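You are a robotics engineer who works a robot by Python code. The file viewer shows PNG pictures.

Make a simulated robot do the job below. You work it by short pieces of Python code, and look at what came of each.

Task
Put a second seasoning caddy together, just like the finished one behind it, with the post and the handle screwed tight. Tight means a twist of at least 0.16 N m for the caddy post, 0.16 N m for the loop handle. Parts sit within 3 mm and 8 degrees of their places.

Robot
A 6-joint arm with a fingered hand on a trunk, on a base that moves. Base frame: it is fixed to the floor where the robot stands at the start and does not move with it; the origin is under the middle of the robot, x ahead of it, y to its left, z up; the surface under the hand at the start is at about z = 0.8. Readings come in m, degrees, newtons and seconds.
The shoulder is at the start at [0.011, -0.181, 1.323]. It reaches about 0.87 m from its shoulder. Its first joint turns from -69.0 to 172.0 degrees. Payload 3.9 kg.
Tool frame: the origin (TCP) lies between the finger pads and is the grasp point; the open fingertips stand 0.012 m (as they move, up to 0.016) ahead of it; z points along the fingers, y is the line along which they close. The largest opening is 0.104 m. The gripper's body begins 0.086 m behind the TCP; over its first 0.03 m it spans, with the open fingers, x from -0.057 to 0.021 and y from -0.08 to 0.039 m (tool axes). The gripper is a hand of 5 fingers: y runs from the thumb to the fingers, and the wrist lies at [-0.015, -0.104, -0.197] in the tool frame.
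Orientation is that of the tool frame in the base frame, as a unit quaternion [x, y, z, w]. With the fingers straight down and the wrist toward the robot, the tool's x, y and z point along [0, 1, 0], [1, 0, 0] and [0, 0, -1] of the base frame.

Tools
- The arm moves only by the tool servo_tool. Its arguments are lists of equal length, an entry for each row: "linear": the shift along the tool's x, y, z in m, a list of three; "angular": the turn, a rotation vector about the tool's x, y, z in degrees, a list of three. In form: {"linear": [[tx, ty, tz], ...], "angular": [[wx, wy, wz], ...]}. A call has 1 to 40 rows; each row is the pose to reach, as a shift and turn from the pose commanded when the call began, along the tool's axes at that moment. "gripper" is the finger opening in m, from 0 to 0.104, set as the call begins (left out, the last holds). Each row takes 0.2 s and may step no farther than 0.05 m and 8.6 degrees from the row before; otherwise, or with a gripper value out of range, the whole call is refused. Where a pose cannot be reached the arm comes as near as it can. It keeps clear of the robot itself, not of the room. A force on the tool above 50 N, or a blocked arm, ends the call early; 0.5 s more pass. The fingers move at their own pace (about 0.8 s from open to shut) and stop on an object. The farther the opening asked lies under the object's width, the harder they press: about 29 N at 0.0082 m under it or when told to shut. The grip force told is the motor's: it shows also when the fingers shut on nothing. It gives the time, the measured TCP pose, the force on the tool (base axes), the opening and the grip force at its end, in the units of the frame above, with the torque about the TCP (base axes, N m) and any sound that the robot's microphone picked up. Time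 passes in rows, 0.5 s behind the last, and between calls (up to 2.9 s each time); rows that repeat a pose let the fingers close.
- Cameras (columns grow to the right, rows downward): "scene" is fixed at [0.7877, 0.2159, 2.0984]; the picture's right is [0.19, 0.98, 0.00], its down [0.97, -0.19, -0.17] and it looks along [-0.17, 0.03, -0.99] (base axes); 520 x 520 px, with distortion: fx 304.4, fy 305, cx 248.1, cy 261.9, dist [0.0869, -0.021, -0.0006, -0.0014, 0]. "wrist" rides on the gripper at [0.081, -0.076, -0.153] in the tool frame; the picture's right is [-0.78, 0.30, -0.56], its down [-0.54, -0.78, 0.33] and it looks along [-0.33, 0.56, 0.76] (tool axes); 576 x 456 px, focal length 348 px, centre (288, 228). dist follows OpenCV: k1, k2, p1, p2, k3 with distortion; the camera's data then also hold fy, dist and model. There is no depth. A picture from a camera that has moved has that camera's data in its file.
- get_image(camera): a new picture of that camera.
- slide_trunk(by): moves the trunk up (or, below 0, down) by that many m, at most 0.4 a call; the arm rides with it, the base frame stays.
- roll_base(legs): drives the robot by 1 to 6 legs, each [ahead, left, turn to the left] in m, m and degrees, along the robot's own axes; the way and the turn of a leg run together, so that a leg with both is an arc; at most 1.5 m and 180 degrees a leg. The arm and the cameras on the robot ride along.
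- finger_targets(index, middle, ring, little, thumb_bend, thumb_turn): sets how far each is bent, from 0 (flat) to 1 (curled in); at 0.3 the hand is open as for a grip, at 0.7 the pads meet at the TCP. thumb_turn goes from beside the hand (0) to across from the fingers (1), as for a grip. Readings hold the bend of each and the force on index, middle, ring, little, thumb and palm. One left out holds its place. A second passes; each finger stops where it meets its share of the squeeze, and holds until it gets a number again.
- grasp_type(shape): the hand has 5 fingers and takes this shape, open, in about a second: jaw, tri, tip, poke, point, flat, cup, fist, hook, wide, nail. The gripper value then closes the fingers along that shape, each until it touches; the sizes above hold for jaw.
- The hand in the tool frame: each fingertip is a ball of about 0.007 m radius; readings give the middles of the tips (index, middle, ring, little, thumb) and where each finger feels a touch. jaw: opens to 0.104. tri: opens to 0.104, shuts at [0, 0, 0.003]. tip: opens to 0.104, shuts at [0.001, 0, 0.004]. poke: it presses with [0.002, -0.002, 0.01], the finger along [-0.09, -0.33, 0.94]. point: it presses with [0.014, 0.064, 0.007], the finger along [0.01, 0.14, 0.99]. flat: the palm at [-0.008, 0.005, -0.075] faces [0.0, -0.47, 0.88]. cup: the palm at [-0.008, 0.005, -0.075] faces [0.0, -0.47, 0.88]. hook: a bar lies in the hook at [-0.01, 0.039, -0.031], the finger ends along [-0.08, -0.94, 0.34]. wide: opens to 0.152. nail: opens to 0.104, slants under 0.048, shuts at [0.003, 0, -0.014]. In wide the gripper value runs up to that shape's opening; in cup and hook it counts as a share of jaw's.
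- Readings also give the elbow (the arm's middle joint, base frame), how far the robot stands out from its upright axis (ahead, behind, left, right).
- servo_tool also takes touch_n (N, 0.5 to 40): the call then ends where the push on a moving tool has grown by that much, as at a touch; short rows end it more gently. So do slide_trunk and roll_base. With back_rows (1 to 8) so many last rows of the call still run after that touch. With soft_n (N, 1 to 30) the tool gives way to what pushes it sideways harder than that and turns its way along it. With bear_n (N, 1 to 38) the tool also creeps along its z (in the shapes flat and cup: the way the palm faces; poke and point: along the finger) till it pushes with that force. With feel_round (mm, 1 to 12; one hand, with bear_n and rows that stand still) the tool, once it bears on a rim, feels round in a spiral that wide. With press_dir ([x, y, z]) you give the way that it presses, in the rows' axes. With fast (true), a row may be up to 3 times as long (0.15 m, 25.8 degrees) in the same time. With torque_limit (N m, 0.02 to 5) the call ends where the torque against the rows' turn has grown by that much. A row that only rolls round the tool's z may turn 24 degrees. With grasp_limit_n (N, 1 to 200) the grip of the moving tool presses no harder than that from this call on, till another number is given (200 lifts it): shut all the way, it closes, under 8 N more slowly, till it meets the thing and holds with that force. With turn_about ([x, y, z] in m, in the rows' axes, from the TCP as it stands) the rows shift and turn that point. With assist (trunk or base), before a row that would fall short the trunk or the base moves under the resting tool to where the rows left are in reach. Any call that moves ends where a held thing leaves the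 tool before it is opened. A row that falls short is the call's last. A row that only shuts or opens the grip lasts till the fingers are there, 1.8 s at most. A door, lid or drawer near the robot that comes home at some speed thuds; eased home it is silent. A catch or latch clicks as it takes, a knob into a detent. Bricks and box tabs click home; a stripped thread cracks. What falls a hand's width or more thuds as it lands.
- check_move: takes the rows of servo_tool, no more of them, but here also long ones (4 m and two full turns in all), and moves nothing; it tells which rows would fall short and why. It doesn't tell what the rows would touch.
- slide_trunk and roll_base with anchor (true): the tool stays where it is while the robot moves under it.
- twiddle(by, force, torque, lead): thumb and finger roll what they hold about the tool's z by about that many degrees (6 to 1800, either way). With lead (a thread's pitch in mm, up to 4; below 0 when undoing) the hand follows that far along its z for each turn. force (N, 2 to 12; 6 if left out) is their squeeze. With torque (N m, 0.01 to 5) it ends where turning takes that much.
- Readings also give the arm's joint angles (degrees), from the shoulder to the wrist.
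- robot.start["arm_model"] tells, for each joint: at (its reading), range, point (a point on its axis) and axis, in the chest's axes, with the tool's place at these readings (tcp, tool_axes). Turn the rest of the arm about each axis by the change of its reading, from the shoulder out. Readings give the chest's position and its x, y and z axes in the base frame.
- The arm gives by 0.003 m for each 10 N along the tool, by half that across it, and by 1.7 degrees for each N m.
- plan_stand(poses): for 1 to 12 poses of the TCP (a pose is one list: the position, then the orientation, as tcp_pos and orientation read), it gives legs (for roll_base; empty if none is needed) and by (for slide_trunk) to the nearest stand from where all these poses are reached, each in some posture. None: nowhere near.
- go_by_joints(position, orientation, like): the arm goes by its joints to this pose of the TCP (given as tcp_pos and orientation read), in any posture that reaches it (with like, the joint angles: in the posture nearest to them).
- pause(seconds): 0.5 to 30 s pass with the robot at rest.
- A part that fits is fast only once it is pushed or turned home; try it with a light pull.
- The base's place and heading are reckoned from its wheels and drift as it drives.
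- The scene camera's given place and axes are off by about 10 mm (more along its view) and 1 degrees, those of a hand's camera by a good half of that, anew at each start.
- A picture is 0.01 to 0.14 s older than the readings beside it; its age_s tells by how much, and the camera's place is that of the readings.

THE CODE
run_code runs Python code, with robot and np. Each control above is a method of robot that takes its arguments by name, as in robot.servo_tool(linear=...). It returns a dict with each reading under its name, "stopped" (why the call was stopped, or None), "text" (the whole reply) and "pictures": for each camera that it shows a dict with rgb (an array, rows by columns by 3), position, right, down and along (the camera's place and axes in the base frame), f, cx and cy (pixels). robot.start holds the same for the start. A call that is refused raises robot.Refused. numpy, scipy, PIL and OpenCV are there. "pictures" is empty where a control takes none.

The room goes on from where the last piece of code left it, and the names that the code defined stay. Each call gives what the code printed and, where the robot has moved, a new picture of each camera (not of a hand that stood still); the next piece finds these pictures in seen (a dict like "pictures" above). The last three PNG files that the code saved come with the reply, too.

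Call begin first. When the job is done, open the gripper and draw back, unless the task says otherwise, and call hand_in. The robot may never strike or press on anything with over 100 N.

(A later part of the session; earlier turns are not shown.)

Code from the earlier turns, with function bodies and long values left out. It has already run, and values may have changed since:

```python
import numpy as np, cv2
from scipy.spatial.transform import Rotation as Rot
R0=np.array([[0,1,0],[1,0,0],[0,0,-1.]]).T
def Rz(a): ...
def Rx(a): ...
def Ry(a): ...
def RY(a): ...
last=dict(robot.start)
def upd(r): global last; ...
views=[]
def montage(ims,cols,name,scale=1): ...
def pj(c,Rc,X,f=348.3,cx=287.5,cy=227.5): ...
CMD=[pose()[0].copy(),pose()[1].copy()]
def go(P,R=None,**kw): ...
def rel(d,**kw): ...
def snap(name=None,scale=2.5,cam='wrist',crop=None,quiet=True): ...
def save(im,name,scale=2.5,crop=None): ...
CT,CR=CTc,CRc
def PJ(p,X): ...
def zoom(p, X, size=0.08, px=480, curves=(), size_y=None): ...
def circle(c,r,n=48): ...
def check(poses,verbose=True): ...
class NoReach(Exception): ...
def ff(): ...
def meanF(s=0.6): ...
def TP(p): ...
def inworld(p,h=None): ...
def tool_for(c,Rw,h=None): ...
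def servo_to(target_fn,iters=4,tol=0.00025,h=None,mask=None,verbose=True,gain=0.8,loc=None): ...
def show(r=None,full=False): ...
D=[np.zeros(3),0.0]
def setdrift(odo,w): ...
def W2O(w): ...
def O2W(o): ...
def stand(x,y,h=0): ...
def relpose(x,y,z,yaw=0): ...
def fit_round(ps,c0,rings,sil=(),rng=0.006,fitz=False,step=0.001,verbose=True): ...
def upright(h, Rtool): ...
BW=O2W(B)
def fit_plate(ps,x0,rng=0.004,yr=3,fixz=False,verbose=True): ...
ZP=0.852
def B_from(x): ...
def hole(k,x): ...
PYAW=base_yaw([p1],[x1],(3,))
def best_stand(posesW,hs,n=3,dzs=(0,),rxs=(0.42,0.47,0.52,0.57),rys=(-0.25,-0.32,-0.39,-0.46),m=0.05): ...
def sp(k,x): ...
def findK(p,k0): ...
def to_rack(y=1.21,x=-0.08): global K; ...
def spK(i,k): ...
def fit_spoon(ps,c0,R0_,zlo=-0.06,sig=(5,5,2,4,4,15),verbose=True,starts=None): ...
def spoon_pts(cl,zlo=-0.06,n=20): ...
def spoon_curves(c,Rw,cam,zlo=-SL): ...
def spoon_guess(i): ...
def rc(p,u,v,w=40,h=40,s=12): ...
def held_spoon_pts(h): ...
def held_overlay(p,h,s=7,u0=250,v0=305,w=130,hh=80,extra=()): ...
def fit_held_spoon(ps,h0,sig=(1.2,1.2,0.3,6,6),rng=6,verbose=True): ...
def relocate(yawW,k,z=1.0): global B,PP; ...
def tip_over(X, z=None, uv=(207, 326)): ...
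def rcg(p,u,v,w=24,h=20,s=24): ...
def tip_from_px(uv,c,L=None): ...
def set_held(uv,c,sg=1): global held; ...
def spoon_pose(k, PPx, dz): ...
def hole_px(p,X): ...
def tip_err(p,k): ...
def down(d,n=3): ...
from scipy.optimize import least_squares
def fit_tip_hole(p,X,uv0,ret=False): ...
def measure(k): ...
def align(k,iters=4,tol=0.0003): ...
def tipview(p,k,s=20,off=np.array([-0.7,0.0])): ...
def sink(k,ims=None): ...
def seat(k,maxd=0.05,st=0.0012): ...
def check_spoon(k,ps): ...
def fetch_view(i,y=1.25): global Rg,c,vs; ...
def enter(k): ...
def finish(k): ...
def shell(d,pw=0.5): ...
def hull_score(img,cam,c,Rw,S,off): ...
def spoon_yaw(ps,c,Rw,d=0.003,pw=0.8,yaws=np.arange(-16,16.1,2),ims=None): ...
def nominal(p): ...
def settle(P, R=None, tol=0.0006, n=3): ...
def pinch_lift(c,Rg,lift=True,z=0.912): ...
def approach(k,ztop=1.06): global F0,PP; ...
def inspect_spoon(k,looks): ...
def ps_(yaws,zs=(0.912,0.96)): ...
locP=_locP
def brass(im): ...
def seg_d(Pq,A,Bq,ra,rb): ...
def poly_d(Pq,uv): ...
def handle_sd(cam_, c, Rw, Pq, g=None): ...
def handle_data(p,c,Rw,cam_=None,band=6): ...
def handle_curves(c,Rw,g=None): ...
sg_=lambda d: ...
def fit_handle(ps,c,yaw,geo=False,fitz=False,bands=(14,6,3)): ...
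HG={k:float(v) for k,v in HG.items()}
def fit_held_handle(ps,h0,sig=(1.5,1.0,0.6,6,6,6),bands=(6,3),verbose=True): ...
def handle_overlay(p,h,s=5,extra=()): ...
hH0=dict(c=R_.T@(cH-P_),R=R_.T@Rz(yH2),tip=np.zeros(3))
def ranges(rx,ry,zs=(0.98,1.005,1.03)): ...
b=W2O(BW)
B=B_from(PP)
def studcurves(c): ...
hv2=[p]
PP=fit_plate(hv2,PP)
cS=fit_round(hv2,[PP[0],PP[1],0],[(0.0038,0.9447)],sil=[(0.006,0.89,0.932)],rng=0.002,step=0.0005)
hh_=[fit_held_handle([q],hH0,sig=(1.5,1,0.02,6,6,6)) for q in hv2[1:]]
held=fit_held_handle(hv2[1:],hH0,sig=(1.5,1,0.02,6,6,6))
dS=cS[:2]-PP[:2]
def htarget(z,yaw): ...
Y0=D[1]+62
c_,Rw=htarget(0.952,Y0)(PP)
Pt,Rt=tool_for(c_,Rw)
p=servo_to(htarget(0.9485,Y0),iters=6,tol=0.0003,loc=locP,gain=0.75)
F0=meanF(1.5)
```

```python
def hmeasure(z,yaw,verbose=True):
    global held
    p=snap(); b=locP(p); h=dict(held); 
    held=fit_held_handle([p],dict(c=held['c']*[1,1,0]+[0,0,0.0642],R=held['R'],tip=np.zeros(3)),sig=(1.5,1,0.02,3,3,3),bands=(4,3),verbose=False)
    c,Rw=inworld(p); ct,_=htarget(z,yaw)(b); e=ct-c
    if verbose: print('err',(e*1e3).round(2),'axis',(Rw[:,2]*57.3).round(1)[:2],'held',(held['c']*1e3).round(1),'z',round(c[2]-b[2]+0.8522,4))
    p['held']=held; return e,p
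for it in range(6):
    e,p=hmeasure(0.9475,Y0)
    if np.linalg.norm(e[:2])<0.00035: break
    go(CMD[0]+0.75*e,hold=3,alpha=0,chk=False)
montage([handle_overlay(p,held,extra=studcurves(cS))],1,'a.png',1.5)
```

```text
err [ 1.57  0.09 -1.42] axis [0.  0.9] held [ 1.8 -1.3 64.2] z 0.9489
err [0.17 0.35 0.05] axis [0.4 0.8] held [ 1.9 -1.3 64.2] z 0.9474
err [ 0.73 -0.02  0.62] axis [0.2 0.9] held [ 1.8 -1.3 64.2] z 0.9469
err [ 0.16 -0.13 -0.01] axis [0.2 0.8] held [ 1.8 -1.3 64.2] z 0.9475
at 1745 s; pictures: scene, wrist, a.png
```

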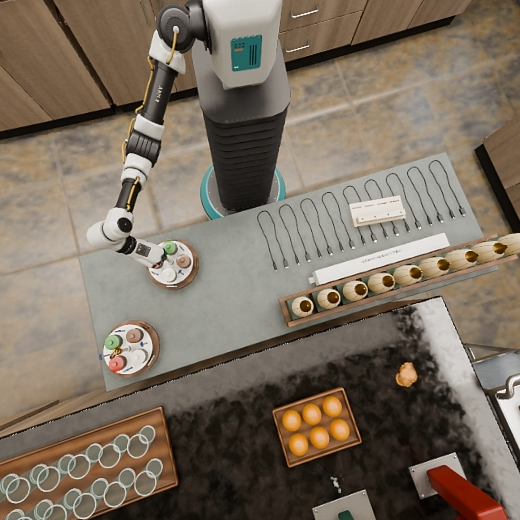

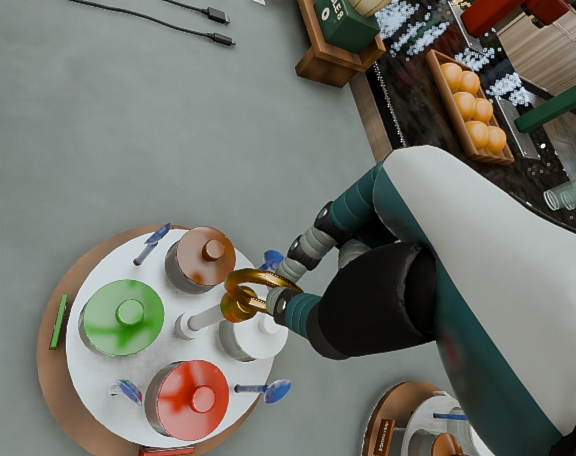

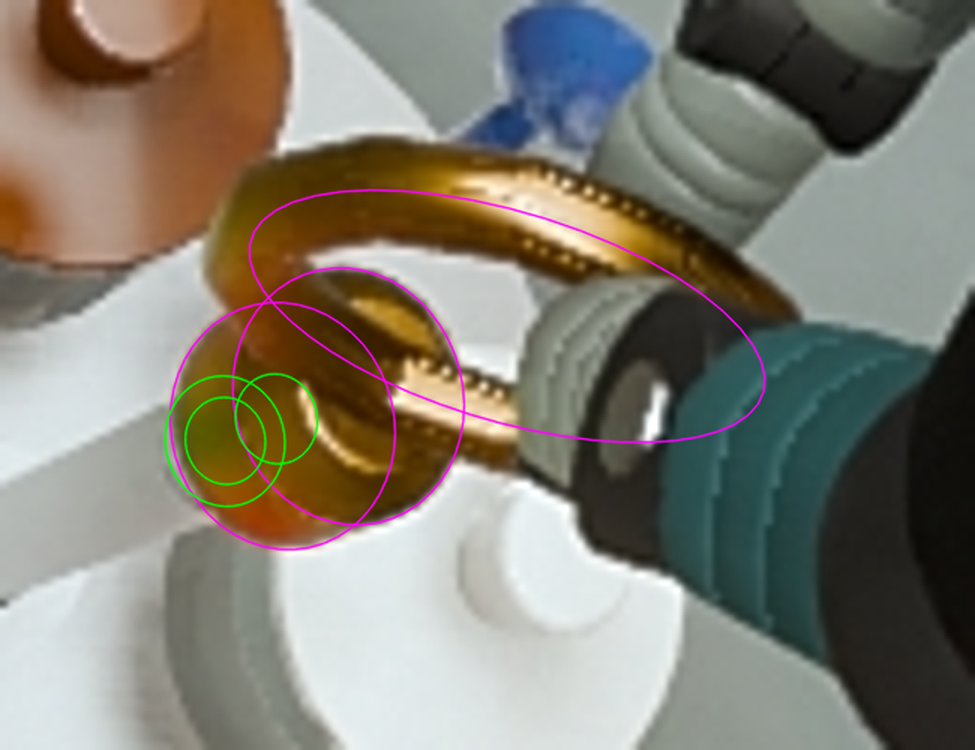

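```python
F0=meanF(1.5); print(F0)
for j in range(14):
    F=down(0.001); e,p=hmeasure(0.94,Y0); print('   F',F.round(2))
    if F[2]>1.5: break
montage([handle_overlay(p,held,extra=studcurves(cS))],1,'a.png',1.5); ff()
```

```text
[ 0.19  0.18 -0.79]
err [ 0.1  -0.05 -7.68] axis [0.2 0.8] held [ 1.8 -1.2 64.2] z 0.9477
   F [-0.29 -0.23  0.11]
err [-0.44 -0.17 -6.29] axis [0.4 0.8] held [ 1.8 -1.3 64.2] z 0.9463
   F [-0.32 -0.09 -0.04]
err [-11.5    0.8   -5.49] axis [-5.2  7.3] held [-9.   1.1 63.5] z 0.9455
   F [-0.25 -0.64 -0.35]
err [-10.67  -1.99  -2.69] axis [-3.6  4.7] held [-7.5  3.8 64.6] z 0.9427
   F [-0.33 -0.4  -0.09]
err [-9.76 -2.8  -1.75] axis [-3.4  5. ] held [-7.3  3.3 64.2] z 0.9417
   F [-0.24 -0.2   0.04]
err [-10.72  -2.8   -1.56] axis [-3.9  5.1] held [-7.8  3.4 64.2] z 0.9416
   F [-0.53 -0.48 -0.07]
err [-11.15  -3.06  -1.04] axis [-4.1  4.8] held [-7.8  3.7 64.2] z 0.941
   F [-0.2  -0.37 -0.27]
err [-10.16  -3.09   0.57] axis [-3.6  4.8] held [-7.4  3.5 64.2] z 0.9394
   F [-0.08 -0.3  -0.12]
err [-10.19  -2.56   1.54] axis [-3.6  4.7] held [-7.5  3.8 64.2] z 0.9385
   F [ 0.13  0.14 -0.1 ]
err [-10.54  -2.43   2.4 ] axis [-4.1  4.9] held [-7.9  3.6 64.1] z 0.9376
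   F [-0.13  0.15  0.44]
err [-9.71 -2.76  4.01] axis [-3.6  4.7] held [-7.5  3.7 64.3] z 0.936
   F [-0.36 -0.28  0.17]
err [-10.06  -2.8    4.54] axis [-3.8  4.8] held [-7.6  3.7 64.2] z 0.9355
   F [-0.07 -0.47  0.24]
err [-9.03 -2.62  5.94] axis [-3.6  4.9] held [-7.3  3.5 64.2] z 0.9341
   F [-0.38 -0.25  0.1 ]
err [-10.23  -2.57   6.04] axis [-4.   4.9] held [-7.8  3.6 64.2] z 0.934
   F [-0.05 -0.46 -0.05]
w 0.0014 g 12.0 ff [0.1, 0.0, 0.0, 0.0, 0.1, 0.1] tips [[0.0019, 0.0041, 0.0026], [-0.0082, -0.0036, -0.058], [0.001, -0.0048, 0.0025]]
at 1760 s; pictures: scene, wrist, a.png
```

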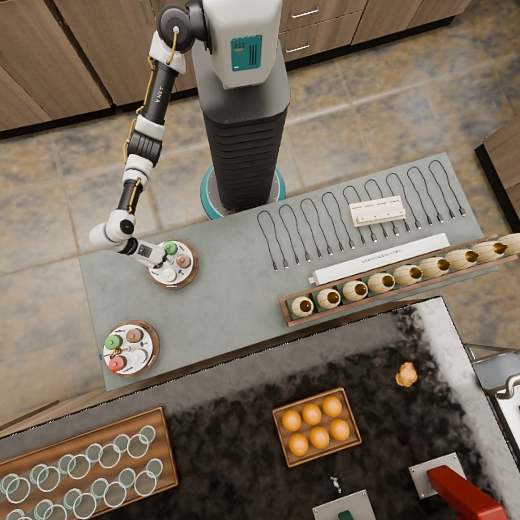

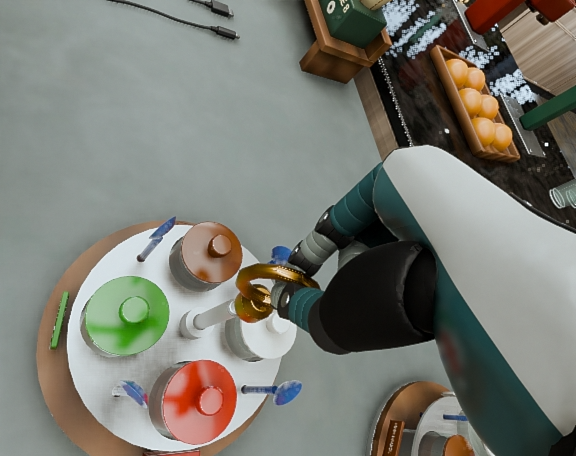

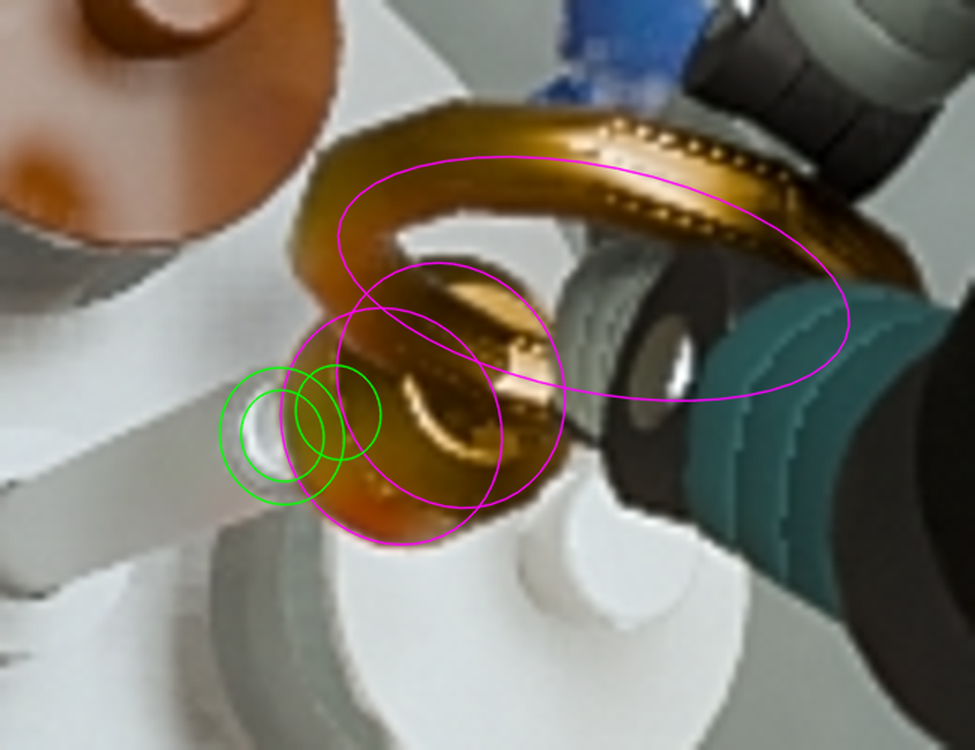

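```python
seq=[v for v in views[-16:] if 'held' in v]
montage([rc(v,262,300,130,100,3) for v in seq[1:9]],4,'a.png')
def hand_mask(Pq):
    u,v=Pq[:,0],Pq[:,1]; return ((u>269)&(v>280))|(u>305)
h1_=dict(c=np.array([0,0,0.052]),R=hH0['R'],tip=np.zeros(3))
hN=fit_held_handle([p],h1_,sig=(4,3,6,8,8,8),bands=(12,6,3))
c,Rw=inworld(p,hN); print(c,cS,Rw[:,2]*57.3, meanF(2.0))
montage([handle_overlay(p,hN,extra=studcurves(cS))],1,'b.png',1.5)
```

```text
held handle [ 2.02 -2.5  -1.5   2.85  5.24  6.25] cost 12.3 base [-0.0036 -0.0002  0.0532] top [ 0.0021  0.0028 -0.0069]
[0.6031 0.0786 0.9445] [0.5973 0.0785 0.    ] [-3.8257  3.1211 57.0869] [ 0.03 -0.16 -0.66]
at 1762 s; pictures: scene, wrist, a.png, b.png
```

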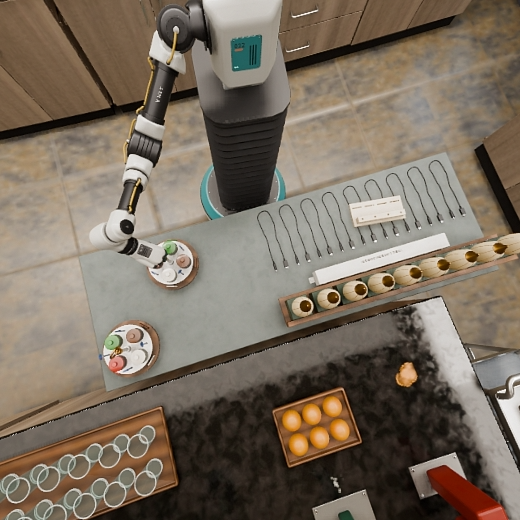

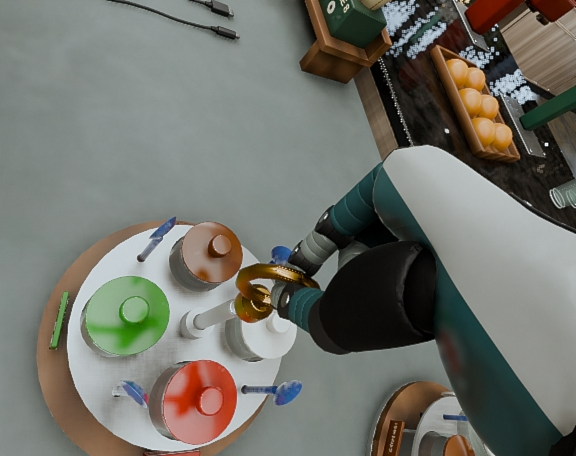

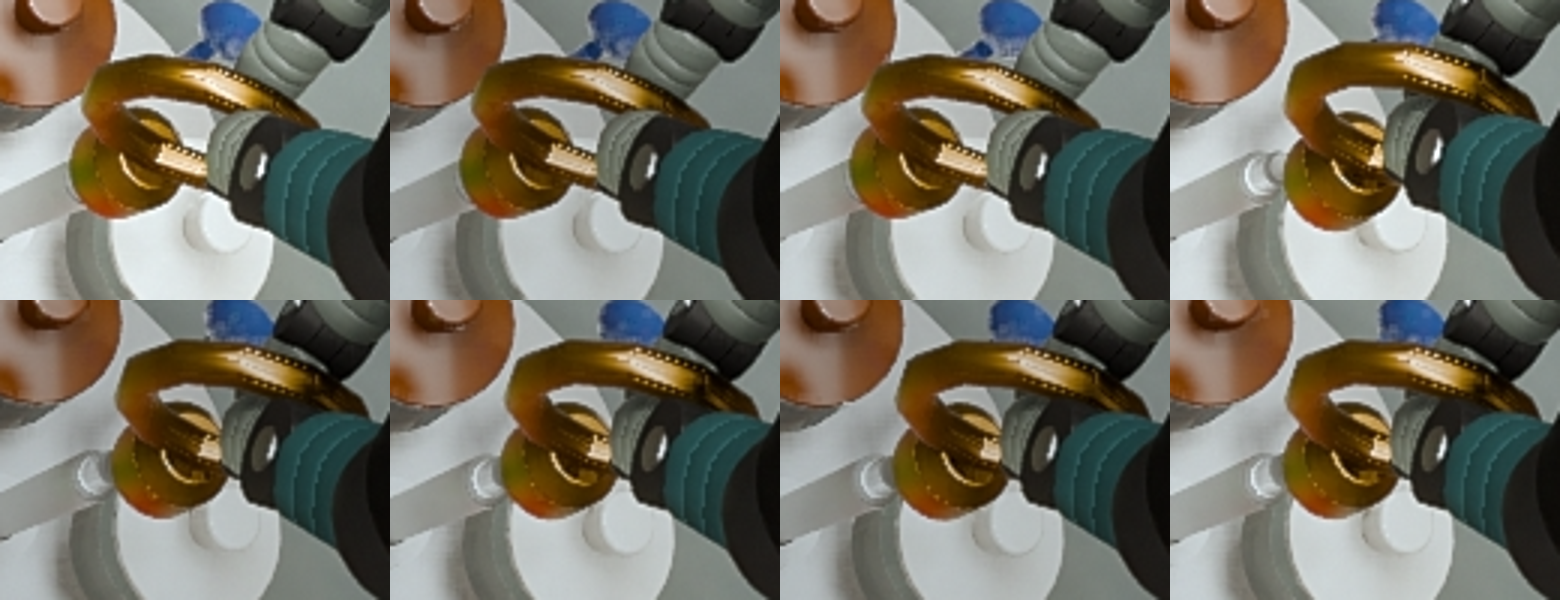

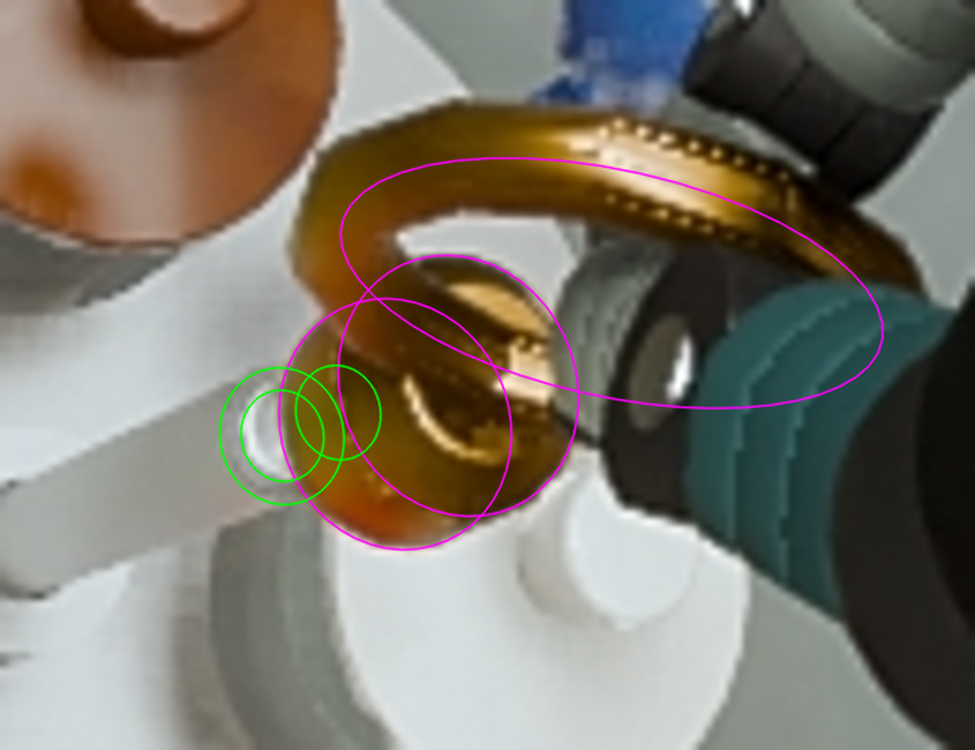

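```python
rel([0,0,0.008],step=0.002,hold=3)
def hfit(p,h,zfix=0.0532,sig=(2,2,0.02,4,4,4),bands=(5,3)):
    # keep the bar's height in the hand fixed
    top=h['c']+h['R']@[0,0,0.0604]; h2=dict(c=h['c']+[0,0,ZTOP-top[2]],R=h['R'],tip=np.zeros(3))
    return fit_held_handle([p],h2,sig=sig,bands=bands,verbose=False)
ZTOP=-0.0075
def hmeasure(z,yaw,verbose=True):
    global held
    p=snap(); b=locP(p); held=hfit(p,held)
    c,Rw=inworld(p); ct,_=htarget(z,yaw)(b); e=ct-c
    if verbose: print('err',(e*1e3).round(2),'axis',(Rw[:,2]*57.3).round(1)[:2],'held',(held['c']*1e3).round(1),'z',round(c[2]-b[2]+0.8522,4),'ff',last['finger forces'][0])
    p['held']=held; return e,p
held=hN
e,p=hmeasure(0.951,Y0); ims=[handle_overlay(p,held,extra=studcurves(cS))]
print(fit_held_handle([p],held,sig=(4,3,6,8,8,8),bands=(5,3))['c'])
c,Rw=inworld(p); Ru=upright(held,TP(p)[1]); Pt,Rt=tool_for(c+e,Ru); P_,R_=TP(p)
go(CMD[0]+Pt-P_,Rt@R_.T@CMD[1],step=0.002,astep=1,hold=4,alpha=0); show()
e,p=hmeasure(0.951,Y0); ims.append(handle_overlay(p,held,extra=studcurves(cS)))
montage(ims,2,'a.png')
```

```text
err [-5.01 -0.04 -2.1 ] axis [-3.7  2.9] held [-3.3 -0.4 52.6] z 0.9531 ff 0.0
held handle [-0.08 -0.16 -0.29  0.05  0.01  0.03] cost 10.8 base [-0.0034 -0.0003  0.0529] top [ 0.0022  0.0026 -0.0072]
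[-0.0034 -0.0003  0.0529]
t 1765.8 P [0.5986 0.076  1.0029] rpy [ 5.7 -2.3 72. ] F [0.0, -0.2, -1.1] M [0.01, 0.05, 0.01] w 0.0014 g 12.3 q [46, 32, 0, 56, 63, -99, -67]
err [-1.83  1.59 -0.02] axis [-7.2  1.6] held [-5.4 -0.7 51.8] z 0.951 ff 0.1
at 1766 s; pictures: scene, wrist, a.png
```

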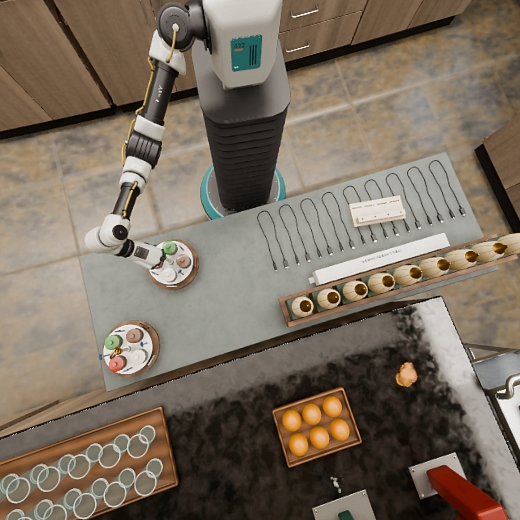

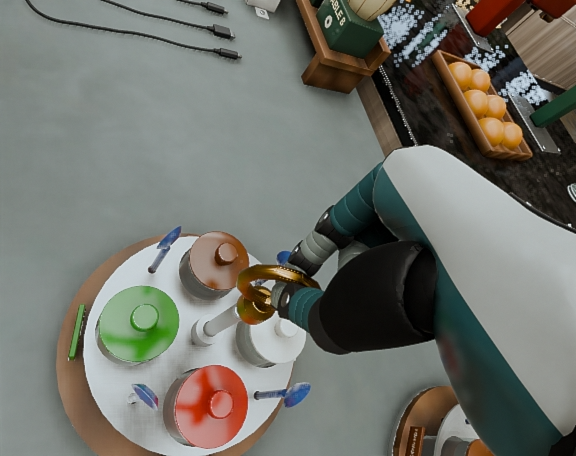

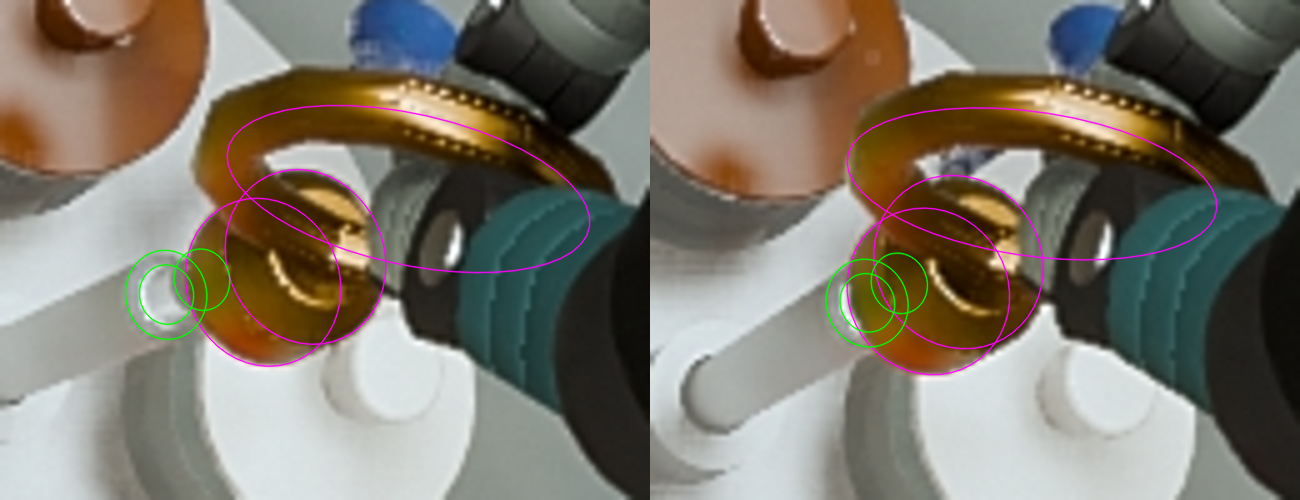

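```python
go(CMD[0]+[0.002,0,0.003],RY(Y0),step=0.002,astep=1,hold=5,alpha=0); upd(robot.pause(seconds=1.5))
ZB=[0.0532]
def collar_fit(p,x0):
    P,R=TP(p); Rl=R.T@Rz(Y0+90); x0=np.array(x0,float); M=brass(p['rgb'])
    for band in (5,3):
        c=np.array([x0[0],x0[1],ZB[0]]); u,v=pj(CT,CR,c[None])[0]
        yy,xx=np.mgrid[int(v)-30:int(v)+30,int(u)-30:int(u)+36]; Pq=np.stack([xx.ravel(),yy.ravel()],1).astype(float); m=M[yy,xx].ravel()
        def sd(x,Pq):
            C=np.vstack([circle([0,0,0],HG['rc']+x[2]*1e-3,33)[:-1],circle([0,0,0.012],HG['rc']+x[2]*1e-3,33)[:-1]])
            return poly_d(Pq,pj(CT,CR,np.array([x0[0]+x[0]*1e-3,x0[1]+x[1]*1e-3,ZB[0]])+C@Rl.T))
        ang=np.degrees(np.arctan2(Pq[:,1]-v,Pq[:,0]-u))%360
        k=(np.abs(sd(np.zeros(3),Pq))<band)&(ang>10)&(ang<205); Pk,mk_=Pq[k],m[k]
        r=least_squares(lambda x:np.r_[sg_(sd(x,Pk))-mk_,x[2]*1.0],np.zeros(3),loss='soft_l1',f_scale=0.4); x0=x0+r.x[:2]*1e-3
    return dict(c=np.array([x0[0],x0[1],ZB[0]]),R=Rl,tip=np.zeros(3)),r.x[2],r.cost
def cmeasure(z=0.9447,verbose=True):
    global held
    p=snap(); b=locP(p); held,dr,cst=collar_fit(p,held['c'][:2]); c,_=inworld(p); ct,_=htarget(z,Y0)(b); e=ct-c; p['held']=held
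    if verbose: print('err',(e*1e3).round(2),'held',(held['c']*1e3).round(2),'dr %.2f cost %.1f'%(dr,cst),'tcp z %.4f'%TP(p)[0][2])
    return e,p
held=dict(hN)
e,p=cmeasure(); e,p=cmeasure(); print(fit_held_handle([p],held,sig=(4,3,6,8,8,8),bands=(5,3))['c'])
montage([handle_overlay(p,held,extra=studcurves(cS))],1,'a.png',1.5)
```

```text
err [-6.51  3.42 -8.08] held [-2.79  0.37 53.2 ] dr -0.05 cost 2.5 tcp z 1.0061
err [-6.51  3.42 -8.08] held [-2.79  0.37 53.2 ] dr -0.05 cost 2.5 tcp z 1.0061
held handle [ 4.6  -2.71 -0.44  3.11  4.77  6.6 ] cost 10.2 base [-0.0034  0.0001  0.0533] top [ 0.002   0.0028 -0.0068]
[-0.0034  0.0001  0.0533]
at 1770 s; pictures: scene, wrist, a.png
```

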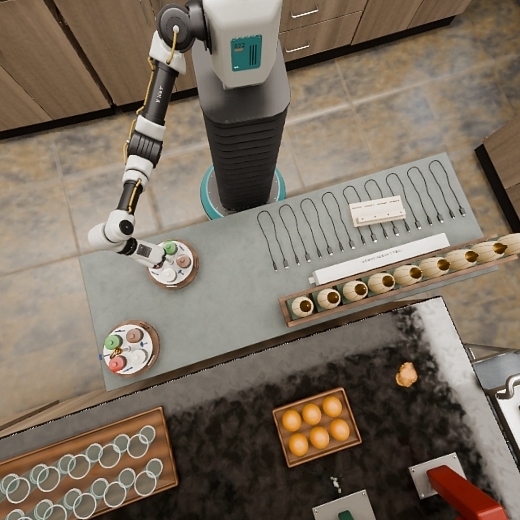

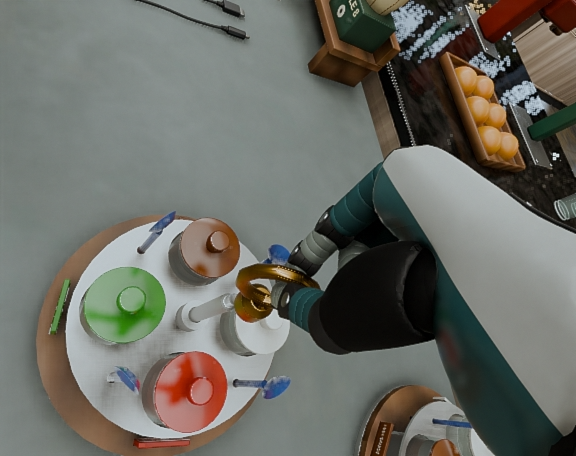

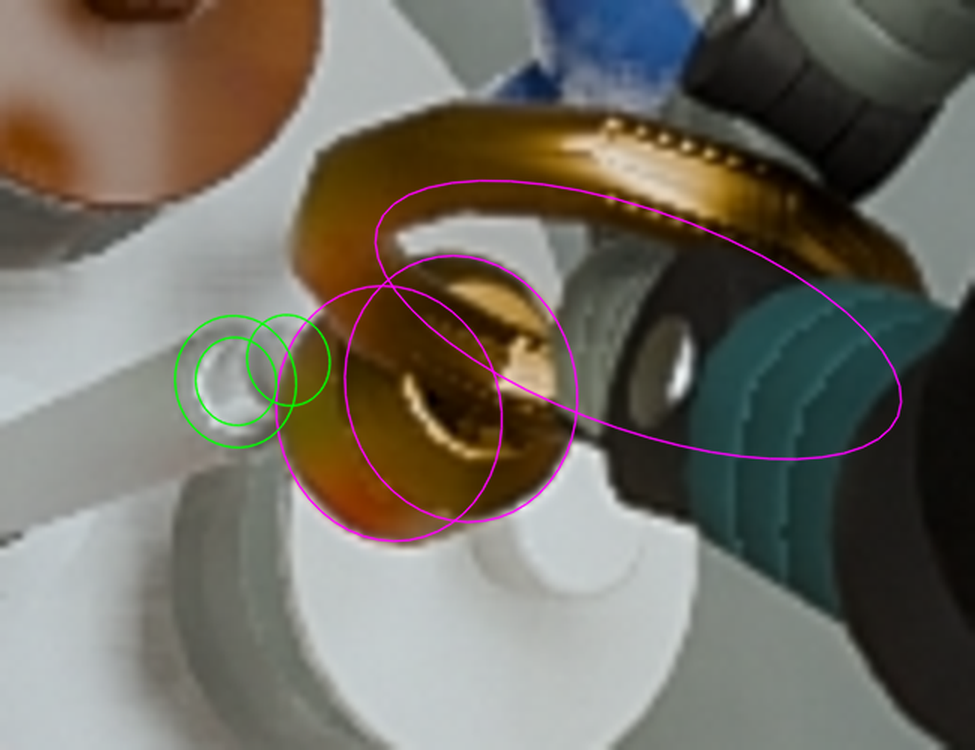

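```python
hFull=fit_held_handle([p],hN,sig=(4,3,6,8,8,8),bands=(5,3)); RL=[hFull['R']]
def collar_fit(p,x0):
    Rl=RL[0]; x0=np.array(x0,float); M=brass(p['rgb'])
    for band in (5,3):
        c=np.array([x0[0],x0[1],ZB[0]]); u,v=pj(CT,CR,c[None])[0]
        yy,xx=np.mgrid[int(v)-30:int(v)+30,int(u)-30:int(u)+36]; Pq=np.stack([xx.ravel(),yy.ravel()],1).astype(float); m=M[yy,xx].ravel()
        def sd(x,Pq):
            C=np.vstack([circle([0,0,0],HG['rc']+x[2]*1e-3,33)[:-1],circle([0,0,0.012],HG['rc']+x[2]*1e-3,33)[:-1]])
            return poly_d(Pq,pj(CT,CR,np.array([x0[0]+x[0]*1e-3,x0[1]+x[1]*1e-3,ZB[0]])+C@Rl.T))
        ang=np.degrees(np.arctan2(Pq[:,1]-v,Pq[:,0]-u))%360
        k=(np.abs(sd(np.zeros(3),Pq))<band)&(ang>10)&(ang<205); Pk,mk_=Pq[k],m[k]
        r=least_squares(lambda x:np.r_[sg_(sd(x,Pk))-mk_,x[2]*1.0],np.zeros(3),loss='soft_l1',f_scale=0.4); x0=x0+r.x[:2]*1e-3
    return dict(c=np.array([x0[0],x0[1],ZB[0]]),R=Rl,tip=np.zeros(3)),r.x[2],r.cost
for it in range(7):
    e,p=cmeasure(0.9485)
    if np.linalg.norm(e[:2])<0.00035 and abs(e[2])<0.001: break
    go(CMD[0]+(0.9 if it==0 else 0.7)*e,step=0.002,hold=5,alpha=0,chk=False)
F0=meanF(2.0); print(F0); ims=[]; hb=held['c'].copy()
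for j in range(11):
    F=down(0.001,n=4); e,p=cmeasure(); print('   F',F.round(2)); ims.append(handle_overlay(p,held,s=3,extra=studcurves(cS)))
    if np.linalg.norm(held['c']-hb)>0.0012 or F[2]>1.2: break
montage(ims[-8:],4,'a.png')
```

```text
held handle [-0.18 -0.06 -0.25 -0.29 -0.34  0.27] cost 9.7 base [-0.0034  0.0001  0.0534] top [ 0.0019  0.0029 -0.0066]
err [-7.09  3.46 -4.25] held [-3.36  0.49 53.2 ] dr 0.25 cost 1.9 tcp z 1.0061
err [ 0.72  1.48 -0.77] held [-3.02  0.09 53.2 ] dr 0.01 cost 2.5 tcp z 1.0030
err [-1.22  0.32 -0.46] held [-3.62  0.31 53.2 ] dr -0.00 cost 2.9 tcp z 1.0018
err [-0.32  0.28  0.44] held [-3.79  0.13 53.2 ] dr -0.08 cost 2.2 tcp z 1.0007
err [ 0.66  0.25 -0.22] held [-3.38  0.15 53.2 ] dr 0.00 cost 2.4 tcp z 1.0018
err [-0.12 -1.09  0.27] held [-3.53  0.41 53.2 ] dr -0.03 cost 3.0 tcp z 1.0011
err [-0.79  0.16 -0.91] held [-3.66  0.23 53.2 ] dr -0.02 cost 2.7 tcp z 1.0020
[-0.2  -0.03 -0.84]
err [ 0.77  0.18 -2.93] held [-3.13  0.15 53.2 ] dr -0.01 cost 2.1 tcp z 1.0005
   F [0.42 0.39 0.09]
err [ 0.01  0.09 -1.58] held [-3.26  0.28 53.2 ] dr 0.05 cost 2.3 tcp z 0.9987
   F [0.08 0.16 0.08]
err [ 0.32  0.34 -0.97] held [-3.58  0.06 53.2 ] dr -0.07 cost 2.1 tcp z 0.9983
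   F [ 0.03  0.34 -0.07]
err [ 0.67 -0.66  0.26] held [-3.71  0.14 53.2 ] dr -0.15 cost 2.3 tcp z 0.9974
   F [0.12 0.19 0.18]
err [ 1.33 -0.09  1.16] held [-3.31  0.05 53.2 ] dr -0.14 cost 2.4 tcp z 0.9965
   F [ 0.08 -0.03  0.22]
err [ 1.1  -0.5   1.64] held [-3.31  0.12 53.2 ] dr -0.14 cost 2.5 tcp z 0.9962
   F [0.25 0.14 0.15]
err [ 0.43 -0.22  2.88] held [-3.39 -0.1  53.2 ] dr -0.14 cost 2.2 tcp z 0.9949
   F [ 0.42 -0.11  0.12]
err [ 0.47 -0.14  4.15] held [-3.39 -0.35 53.2 ] dr -0.18 cost 2.3 tcp z 0.9934
   F [ 0.36 -0.07  0.19]
err [ 0.05 -0.52  5.32] held [-4.2   0.31 53.2 ] dr -0.17 cost 2.3 tcp z 0.9912
   F [0.16 0.12 0.67]
err [ 0.08 -0.52  5.23] held [-4.22  0.28 53.2 ] dr -0.21 cost 2.3 tcp z 0.9911
   F [0.23 0.54 0.71]
err [-0.65 -0.92  7.  ] held [-4.58  0.79 53.2 ] dr -0.03 cost 2.2 tcp z 0.9906
   F [0.13 0.   0.87]
at 1794 s; pictures: scene, wrist, a.png
```

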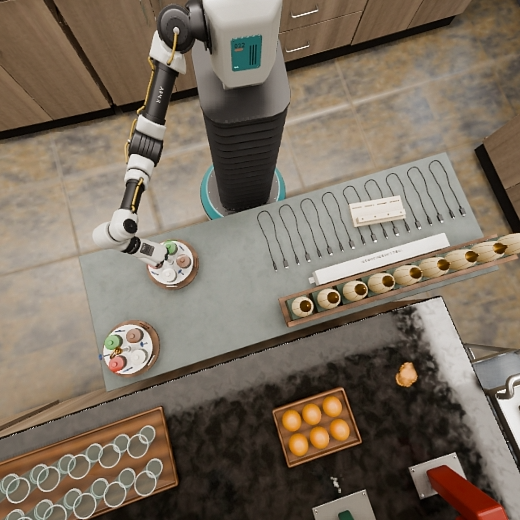

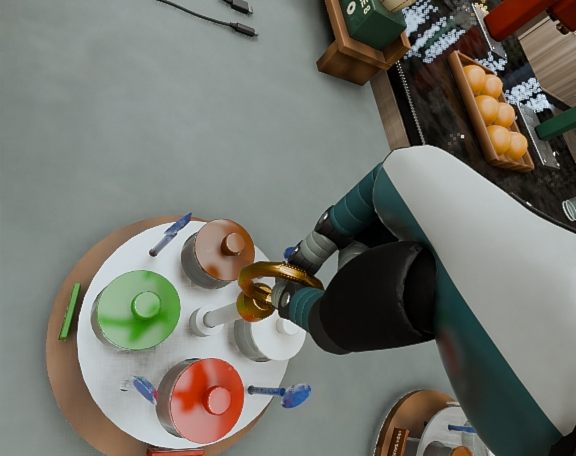

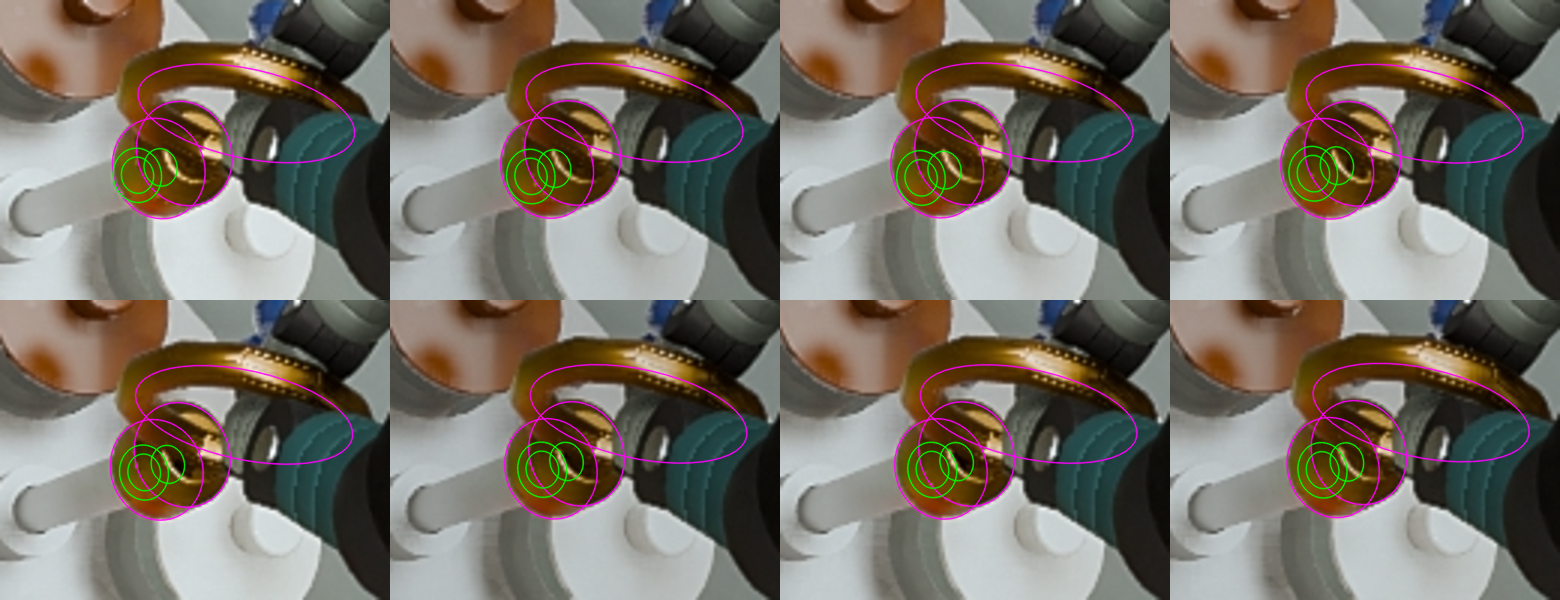

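```python
show(); ff()
p=snap(); b=locP(p); P,R=TP(p); ax=np.array([b[0]+dS[0],b[1]+dS[1],0])
d=ax-(P+R@[0.0015,0.001,0]); d[2]=-0.002; print(d)
r=go(CMD[0]+d,step=0.001,hold=4,alpha=0,chk=False,touch_n=2); print(np.array(r.get('mean force',r['contact_force']))-F0)
def world_handle(p,z0=0.940,yaw=None,sig=(0.4,0.4,4,5,5,10),bands=(6,3),verbose=True,mask=None):
    # pose of the handle standing on the stud; its underside's centre is tied to the post's axis
    b=locP(p); c0=np.array([b[0]+dS[0],b[1]+dS[1],z0+b[2]-0.8522]); R0_=Rz(yaw); x=np.zeros(6); sig=np.array(sig,float)
    lid=PJ(p,np.vstack([circle(hole(1,b)*[1,1,0]+[0,0,z],0.0255) for z in (0.853,0.888)]+[circle(hole(1,b)*[1,1,0]+[0,0,0.904],0.009)]))
    red=PJ(p,np.vstack([circle(hole(3,b)*[1,1,0]+[0,0,z],0.0255) for z in (0.853,0.888)]+[circle(hole(3,b)*[1,1,0]+[0,0,0.904],0.009)]))
    plate=PJ(p,circle(b[:3],0.088)); basec=PJ(p,np.vstack([circle([b[0],b[1],z],0.116) for z in (0.80,0.82)]))
    mk=lambda x:(c0+x[:3]*1e-3,R0_@Rot.from_rotvec(np.radians(x[3:])).as_matrix())
    for band in bands:
        cm,Pq,m=handle_data(p,*mk(x),band=band); k=~((mask or hand_mask)(Pq))&(poly_d(Pq,lid)>0)&(poly_d(Pq,red)>0)&((poly_d(Pq,plate)<0)|(poly_d(Pq,basec)>0)); Pq,m=Pq[k],m[k]
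        r=least_squares(lambda x:np.r_[sg_(handle_sd(cm,*mk(x),Pq)/max(1,band/4))-m,0.7*x/sig],x,loss='soft_l1',f_scale=0.4,max_nfev=25); x=r.x
    c,Rw=mk(x); z=c[2]-b[2]+0.8522
    if verbose: print('underside z %.4f'%z,'xy',x[:2].round(2),'tilt',x[3:5].round(1),'ring yaw %.1f'%(yaw+x[5]),'cost %.1f n %d'%(r.cost,len(m)))
    return c,Rw,z,yaw+x[5]
upd(robot.pause(seconds=1)); p=snap(); c,Rw,z,yr=world_handle(p,0.940,Y0+90)
save(zoom(p,c+[0,0,0.03],0.08,700,curves=handle_curves(c,Rw)),'a.png',1)
```

```text
t 1793.9 P [0.5939 0.0802 0.9906] rpy [ 0.2  0.3 74.5] F [-0.3, 0.1, -0.2] M [-0.02, 0.01, -0.01] w 0.0013 g 11.8 q [40, 32, 0, 66, 61, -97, -68]
w 0.0013 g 11.8 ff [0.0, 0.0, 0.1, 0.0, 0.0, 0.1] tips [[0.0019, 0.0041, 0.0026], [-0.0082, -0.0036, -0.058], [0.0001, -0.0049, 0.0017]]
[ 0.005  -0.0029 -0.002 ]
[ 0.38 -0.31  0.26]
underside z 0.9422 xy [0.61 0.25] tilt [-1.   9.2] ring yaw 172.5 cost 19.3 n 1195
at 1797 s; pictures: scene, wrist, a.png
```

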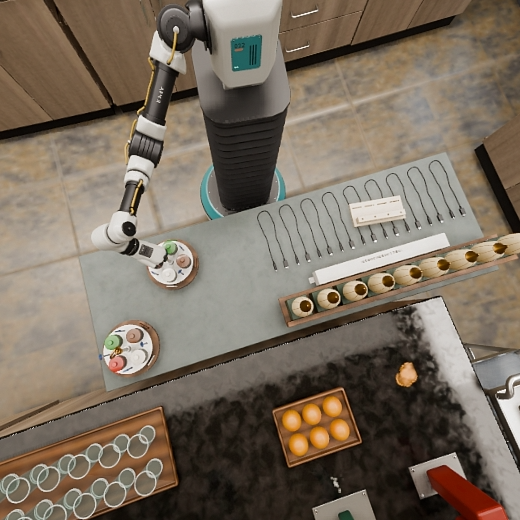

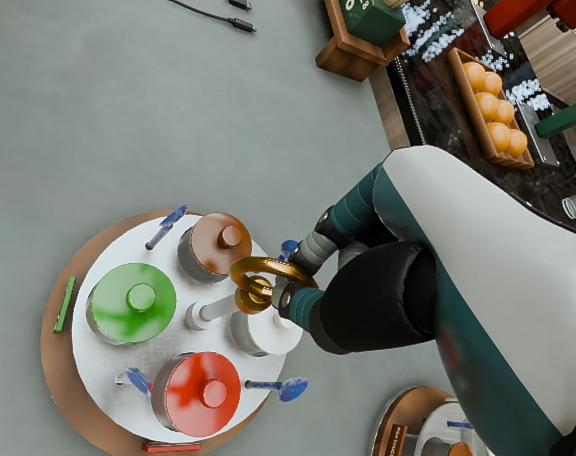

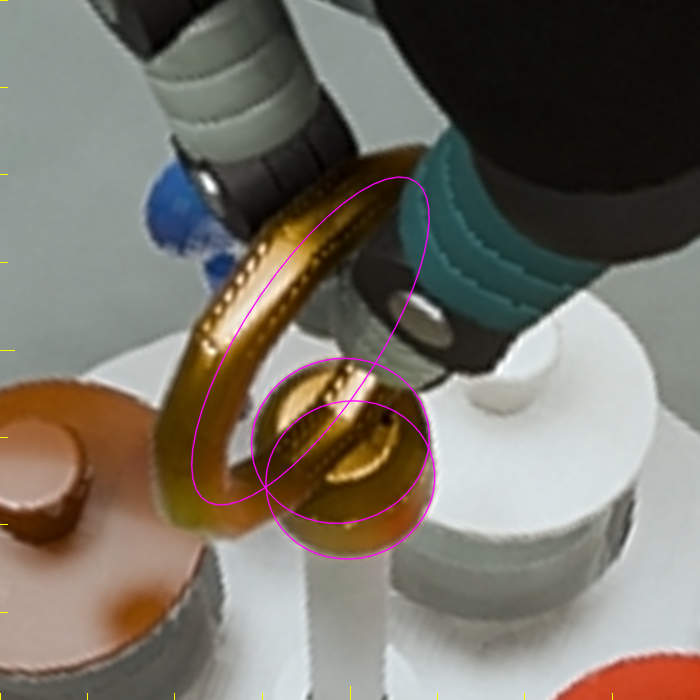

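```python
Pn=CMD[0]-d+[0.0006,0,0.003]
go(Pn,step=0.001,hold=5,alpha=0,chk=False); held=dict(held); e,p=cmeasure(); print(meanF(1.5)-F0)
Rt=CMD[1]; ims=[]
for v in ([0.003,0,0],[-0.003,0,0],[0,0.003,0],[0,-0.003,0],[0,0,0]):
    r=go(Pn+Rt@v,step=0.001,hold=5,alpha=0,chk=False); print(v,(np.array(r['mean force'])-F0).round(2),end=' '); e,p=cmeasure(); ims.append(handle_overlay(p,held,s=3,extra=studcurves(cS)))
montage(ims,3,'a.png')
```

```text
err [-8.03 -1.09  5.27] held [-10.87   2.86  53.2 ] dr -1.17 cost 4.0 tcp z 0.9926
[0.03 0.05 0.54]
[0.003, 0, 0] [ 0.17 -0.17  0.02] err [-7.29 -1.74  4.62] held [-13.24   3.93  53.2 ] dr -1.07 cost 3.3 tcp z 0.9929
[-0.003, 0, 0] [ 0.21 -0.09 -0.15] err [-10.47  -1.61   4.16] held [-10.55   4.12  53.2 ] dr -0.69 cost 4.3 tcp z 0.9927
[0, 0.003, 0] [-0.05 -0.16  0.03] err [-9.92 -4.42  4.24] held [-11.73   3.89  53.2 ] dr -0.73 cost 3.8 tcp z 0.9942
[0, -0.003, 0] [ 0.38  0.06 -0.08] err [-8.03  1.32  4.63] held [-11.36   3.56  53.2 ] dr -1.12 cost 3.2 tcp z 0.9929
[0, 0, 0] [ 0.28 -0.02 -0.21] err [-8.56 -1.07  4.44] held [-11.43   3.83  53.2 ] dr -1.07 cost 3.0 tcp z 0.9934
at 1812 s; pictures: scene, wrist, a.png
```

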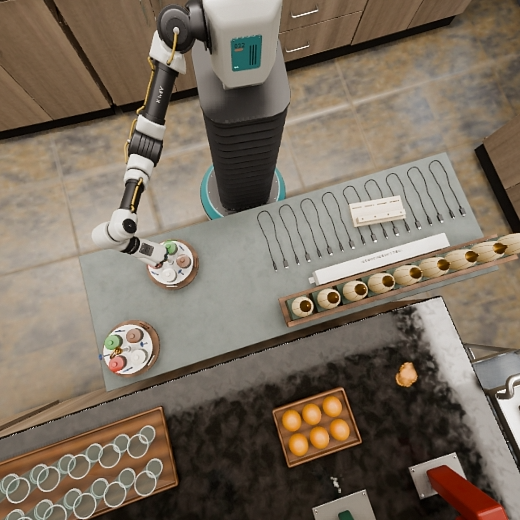

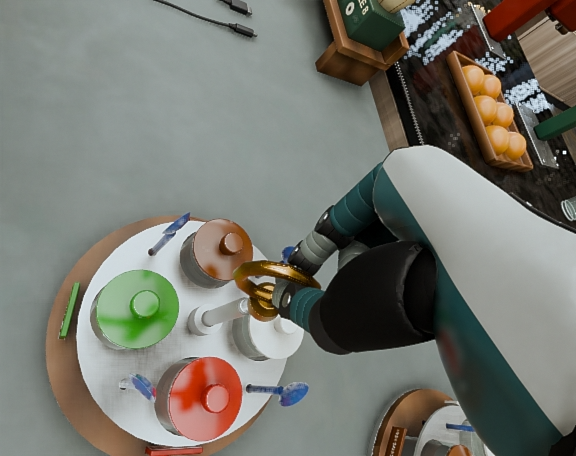

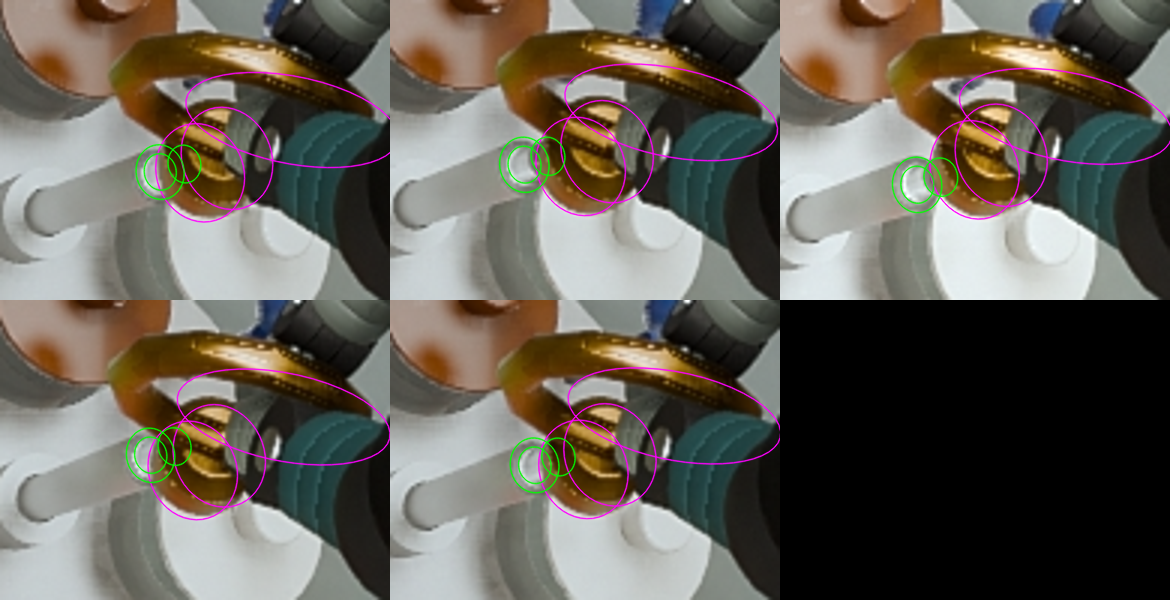

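```python
rel([0,0,0.03],step=0.004,hold=2)
SPOT=W2O([0.50,0.185,0.798])
print(check([([SPOT[0],SPOT[1],1.02],RY(D[1]+25)),([SPOT[0],SPOT[1],0.81],RY(D[1]+25))]))
go([SPOT[0],SPOT[1],1.02],RY(D[1]+25),step=0.01,astep=2.5,hold=2)
go([SPOT[0],SPOT[1],0.885],step=0.008,hold=4); show(); upd(robot.pause(seconds=1.5))
p=snap('b.png',scale=2)
best=None
for ty in (5,15,25):
    h1_=dict(R=hH0['R']@Ry(ty),tip=np.zeros(3)); h1_['c']=np.array([0.002+0.0006*(ty-5),0.002,-0.01])-h1_['R']@[0,0,0.0604]
    h=fit_held_handle([p],h1_,sig=(6,3,6,8,10,10),bands=(12,6,3))
c,Rw=inworld(p,h); print(c,Rw[:,2]*57.3)
montage([handle_overlay(p,h)],1,'a.png',1.5)
```

```text
True
t 1823.7 P [0.5325 0.2827 0.8842] rpy [-0.3  0.  37.8] F [-0.6, 0.0, -0.4] M [0.02, -0.02, 0.01] w 0.0013 g 11.4 q [15, 0, 0, 93, 15, -74, -26]
held handle [ 8.7   1.25 -0.21 -1.72 15.51  8.69] cost 11.4 base [-0.0104  0.0035  0.0475] top [ 0.0106  0.0007 -0.009 ]
held handle [ 2.82  1.3  -0.21 -2.47  5.53  8.48] cost 10.9 base [-0.0104  0.0035  0.0475] top [ 0.0107  0.0007 -0.0091]
held handle [-2.63  1.38 -2.15 -3.21 -4.44  8.23] cost 11.0 base [-0.0103  0.0035  0.0474] top [ 0.0107  0.0006 -0.0092]
[0.5412 0.277  0.8368] [-14.4062  14.265   53.5935]
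at 1825 s; pictures: scene, wrist, b.png, a.png
```

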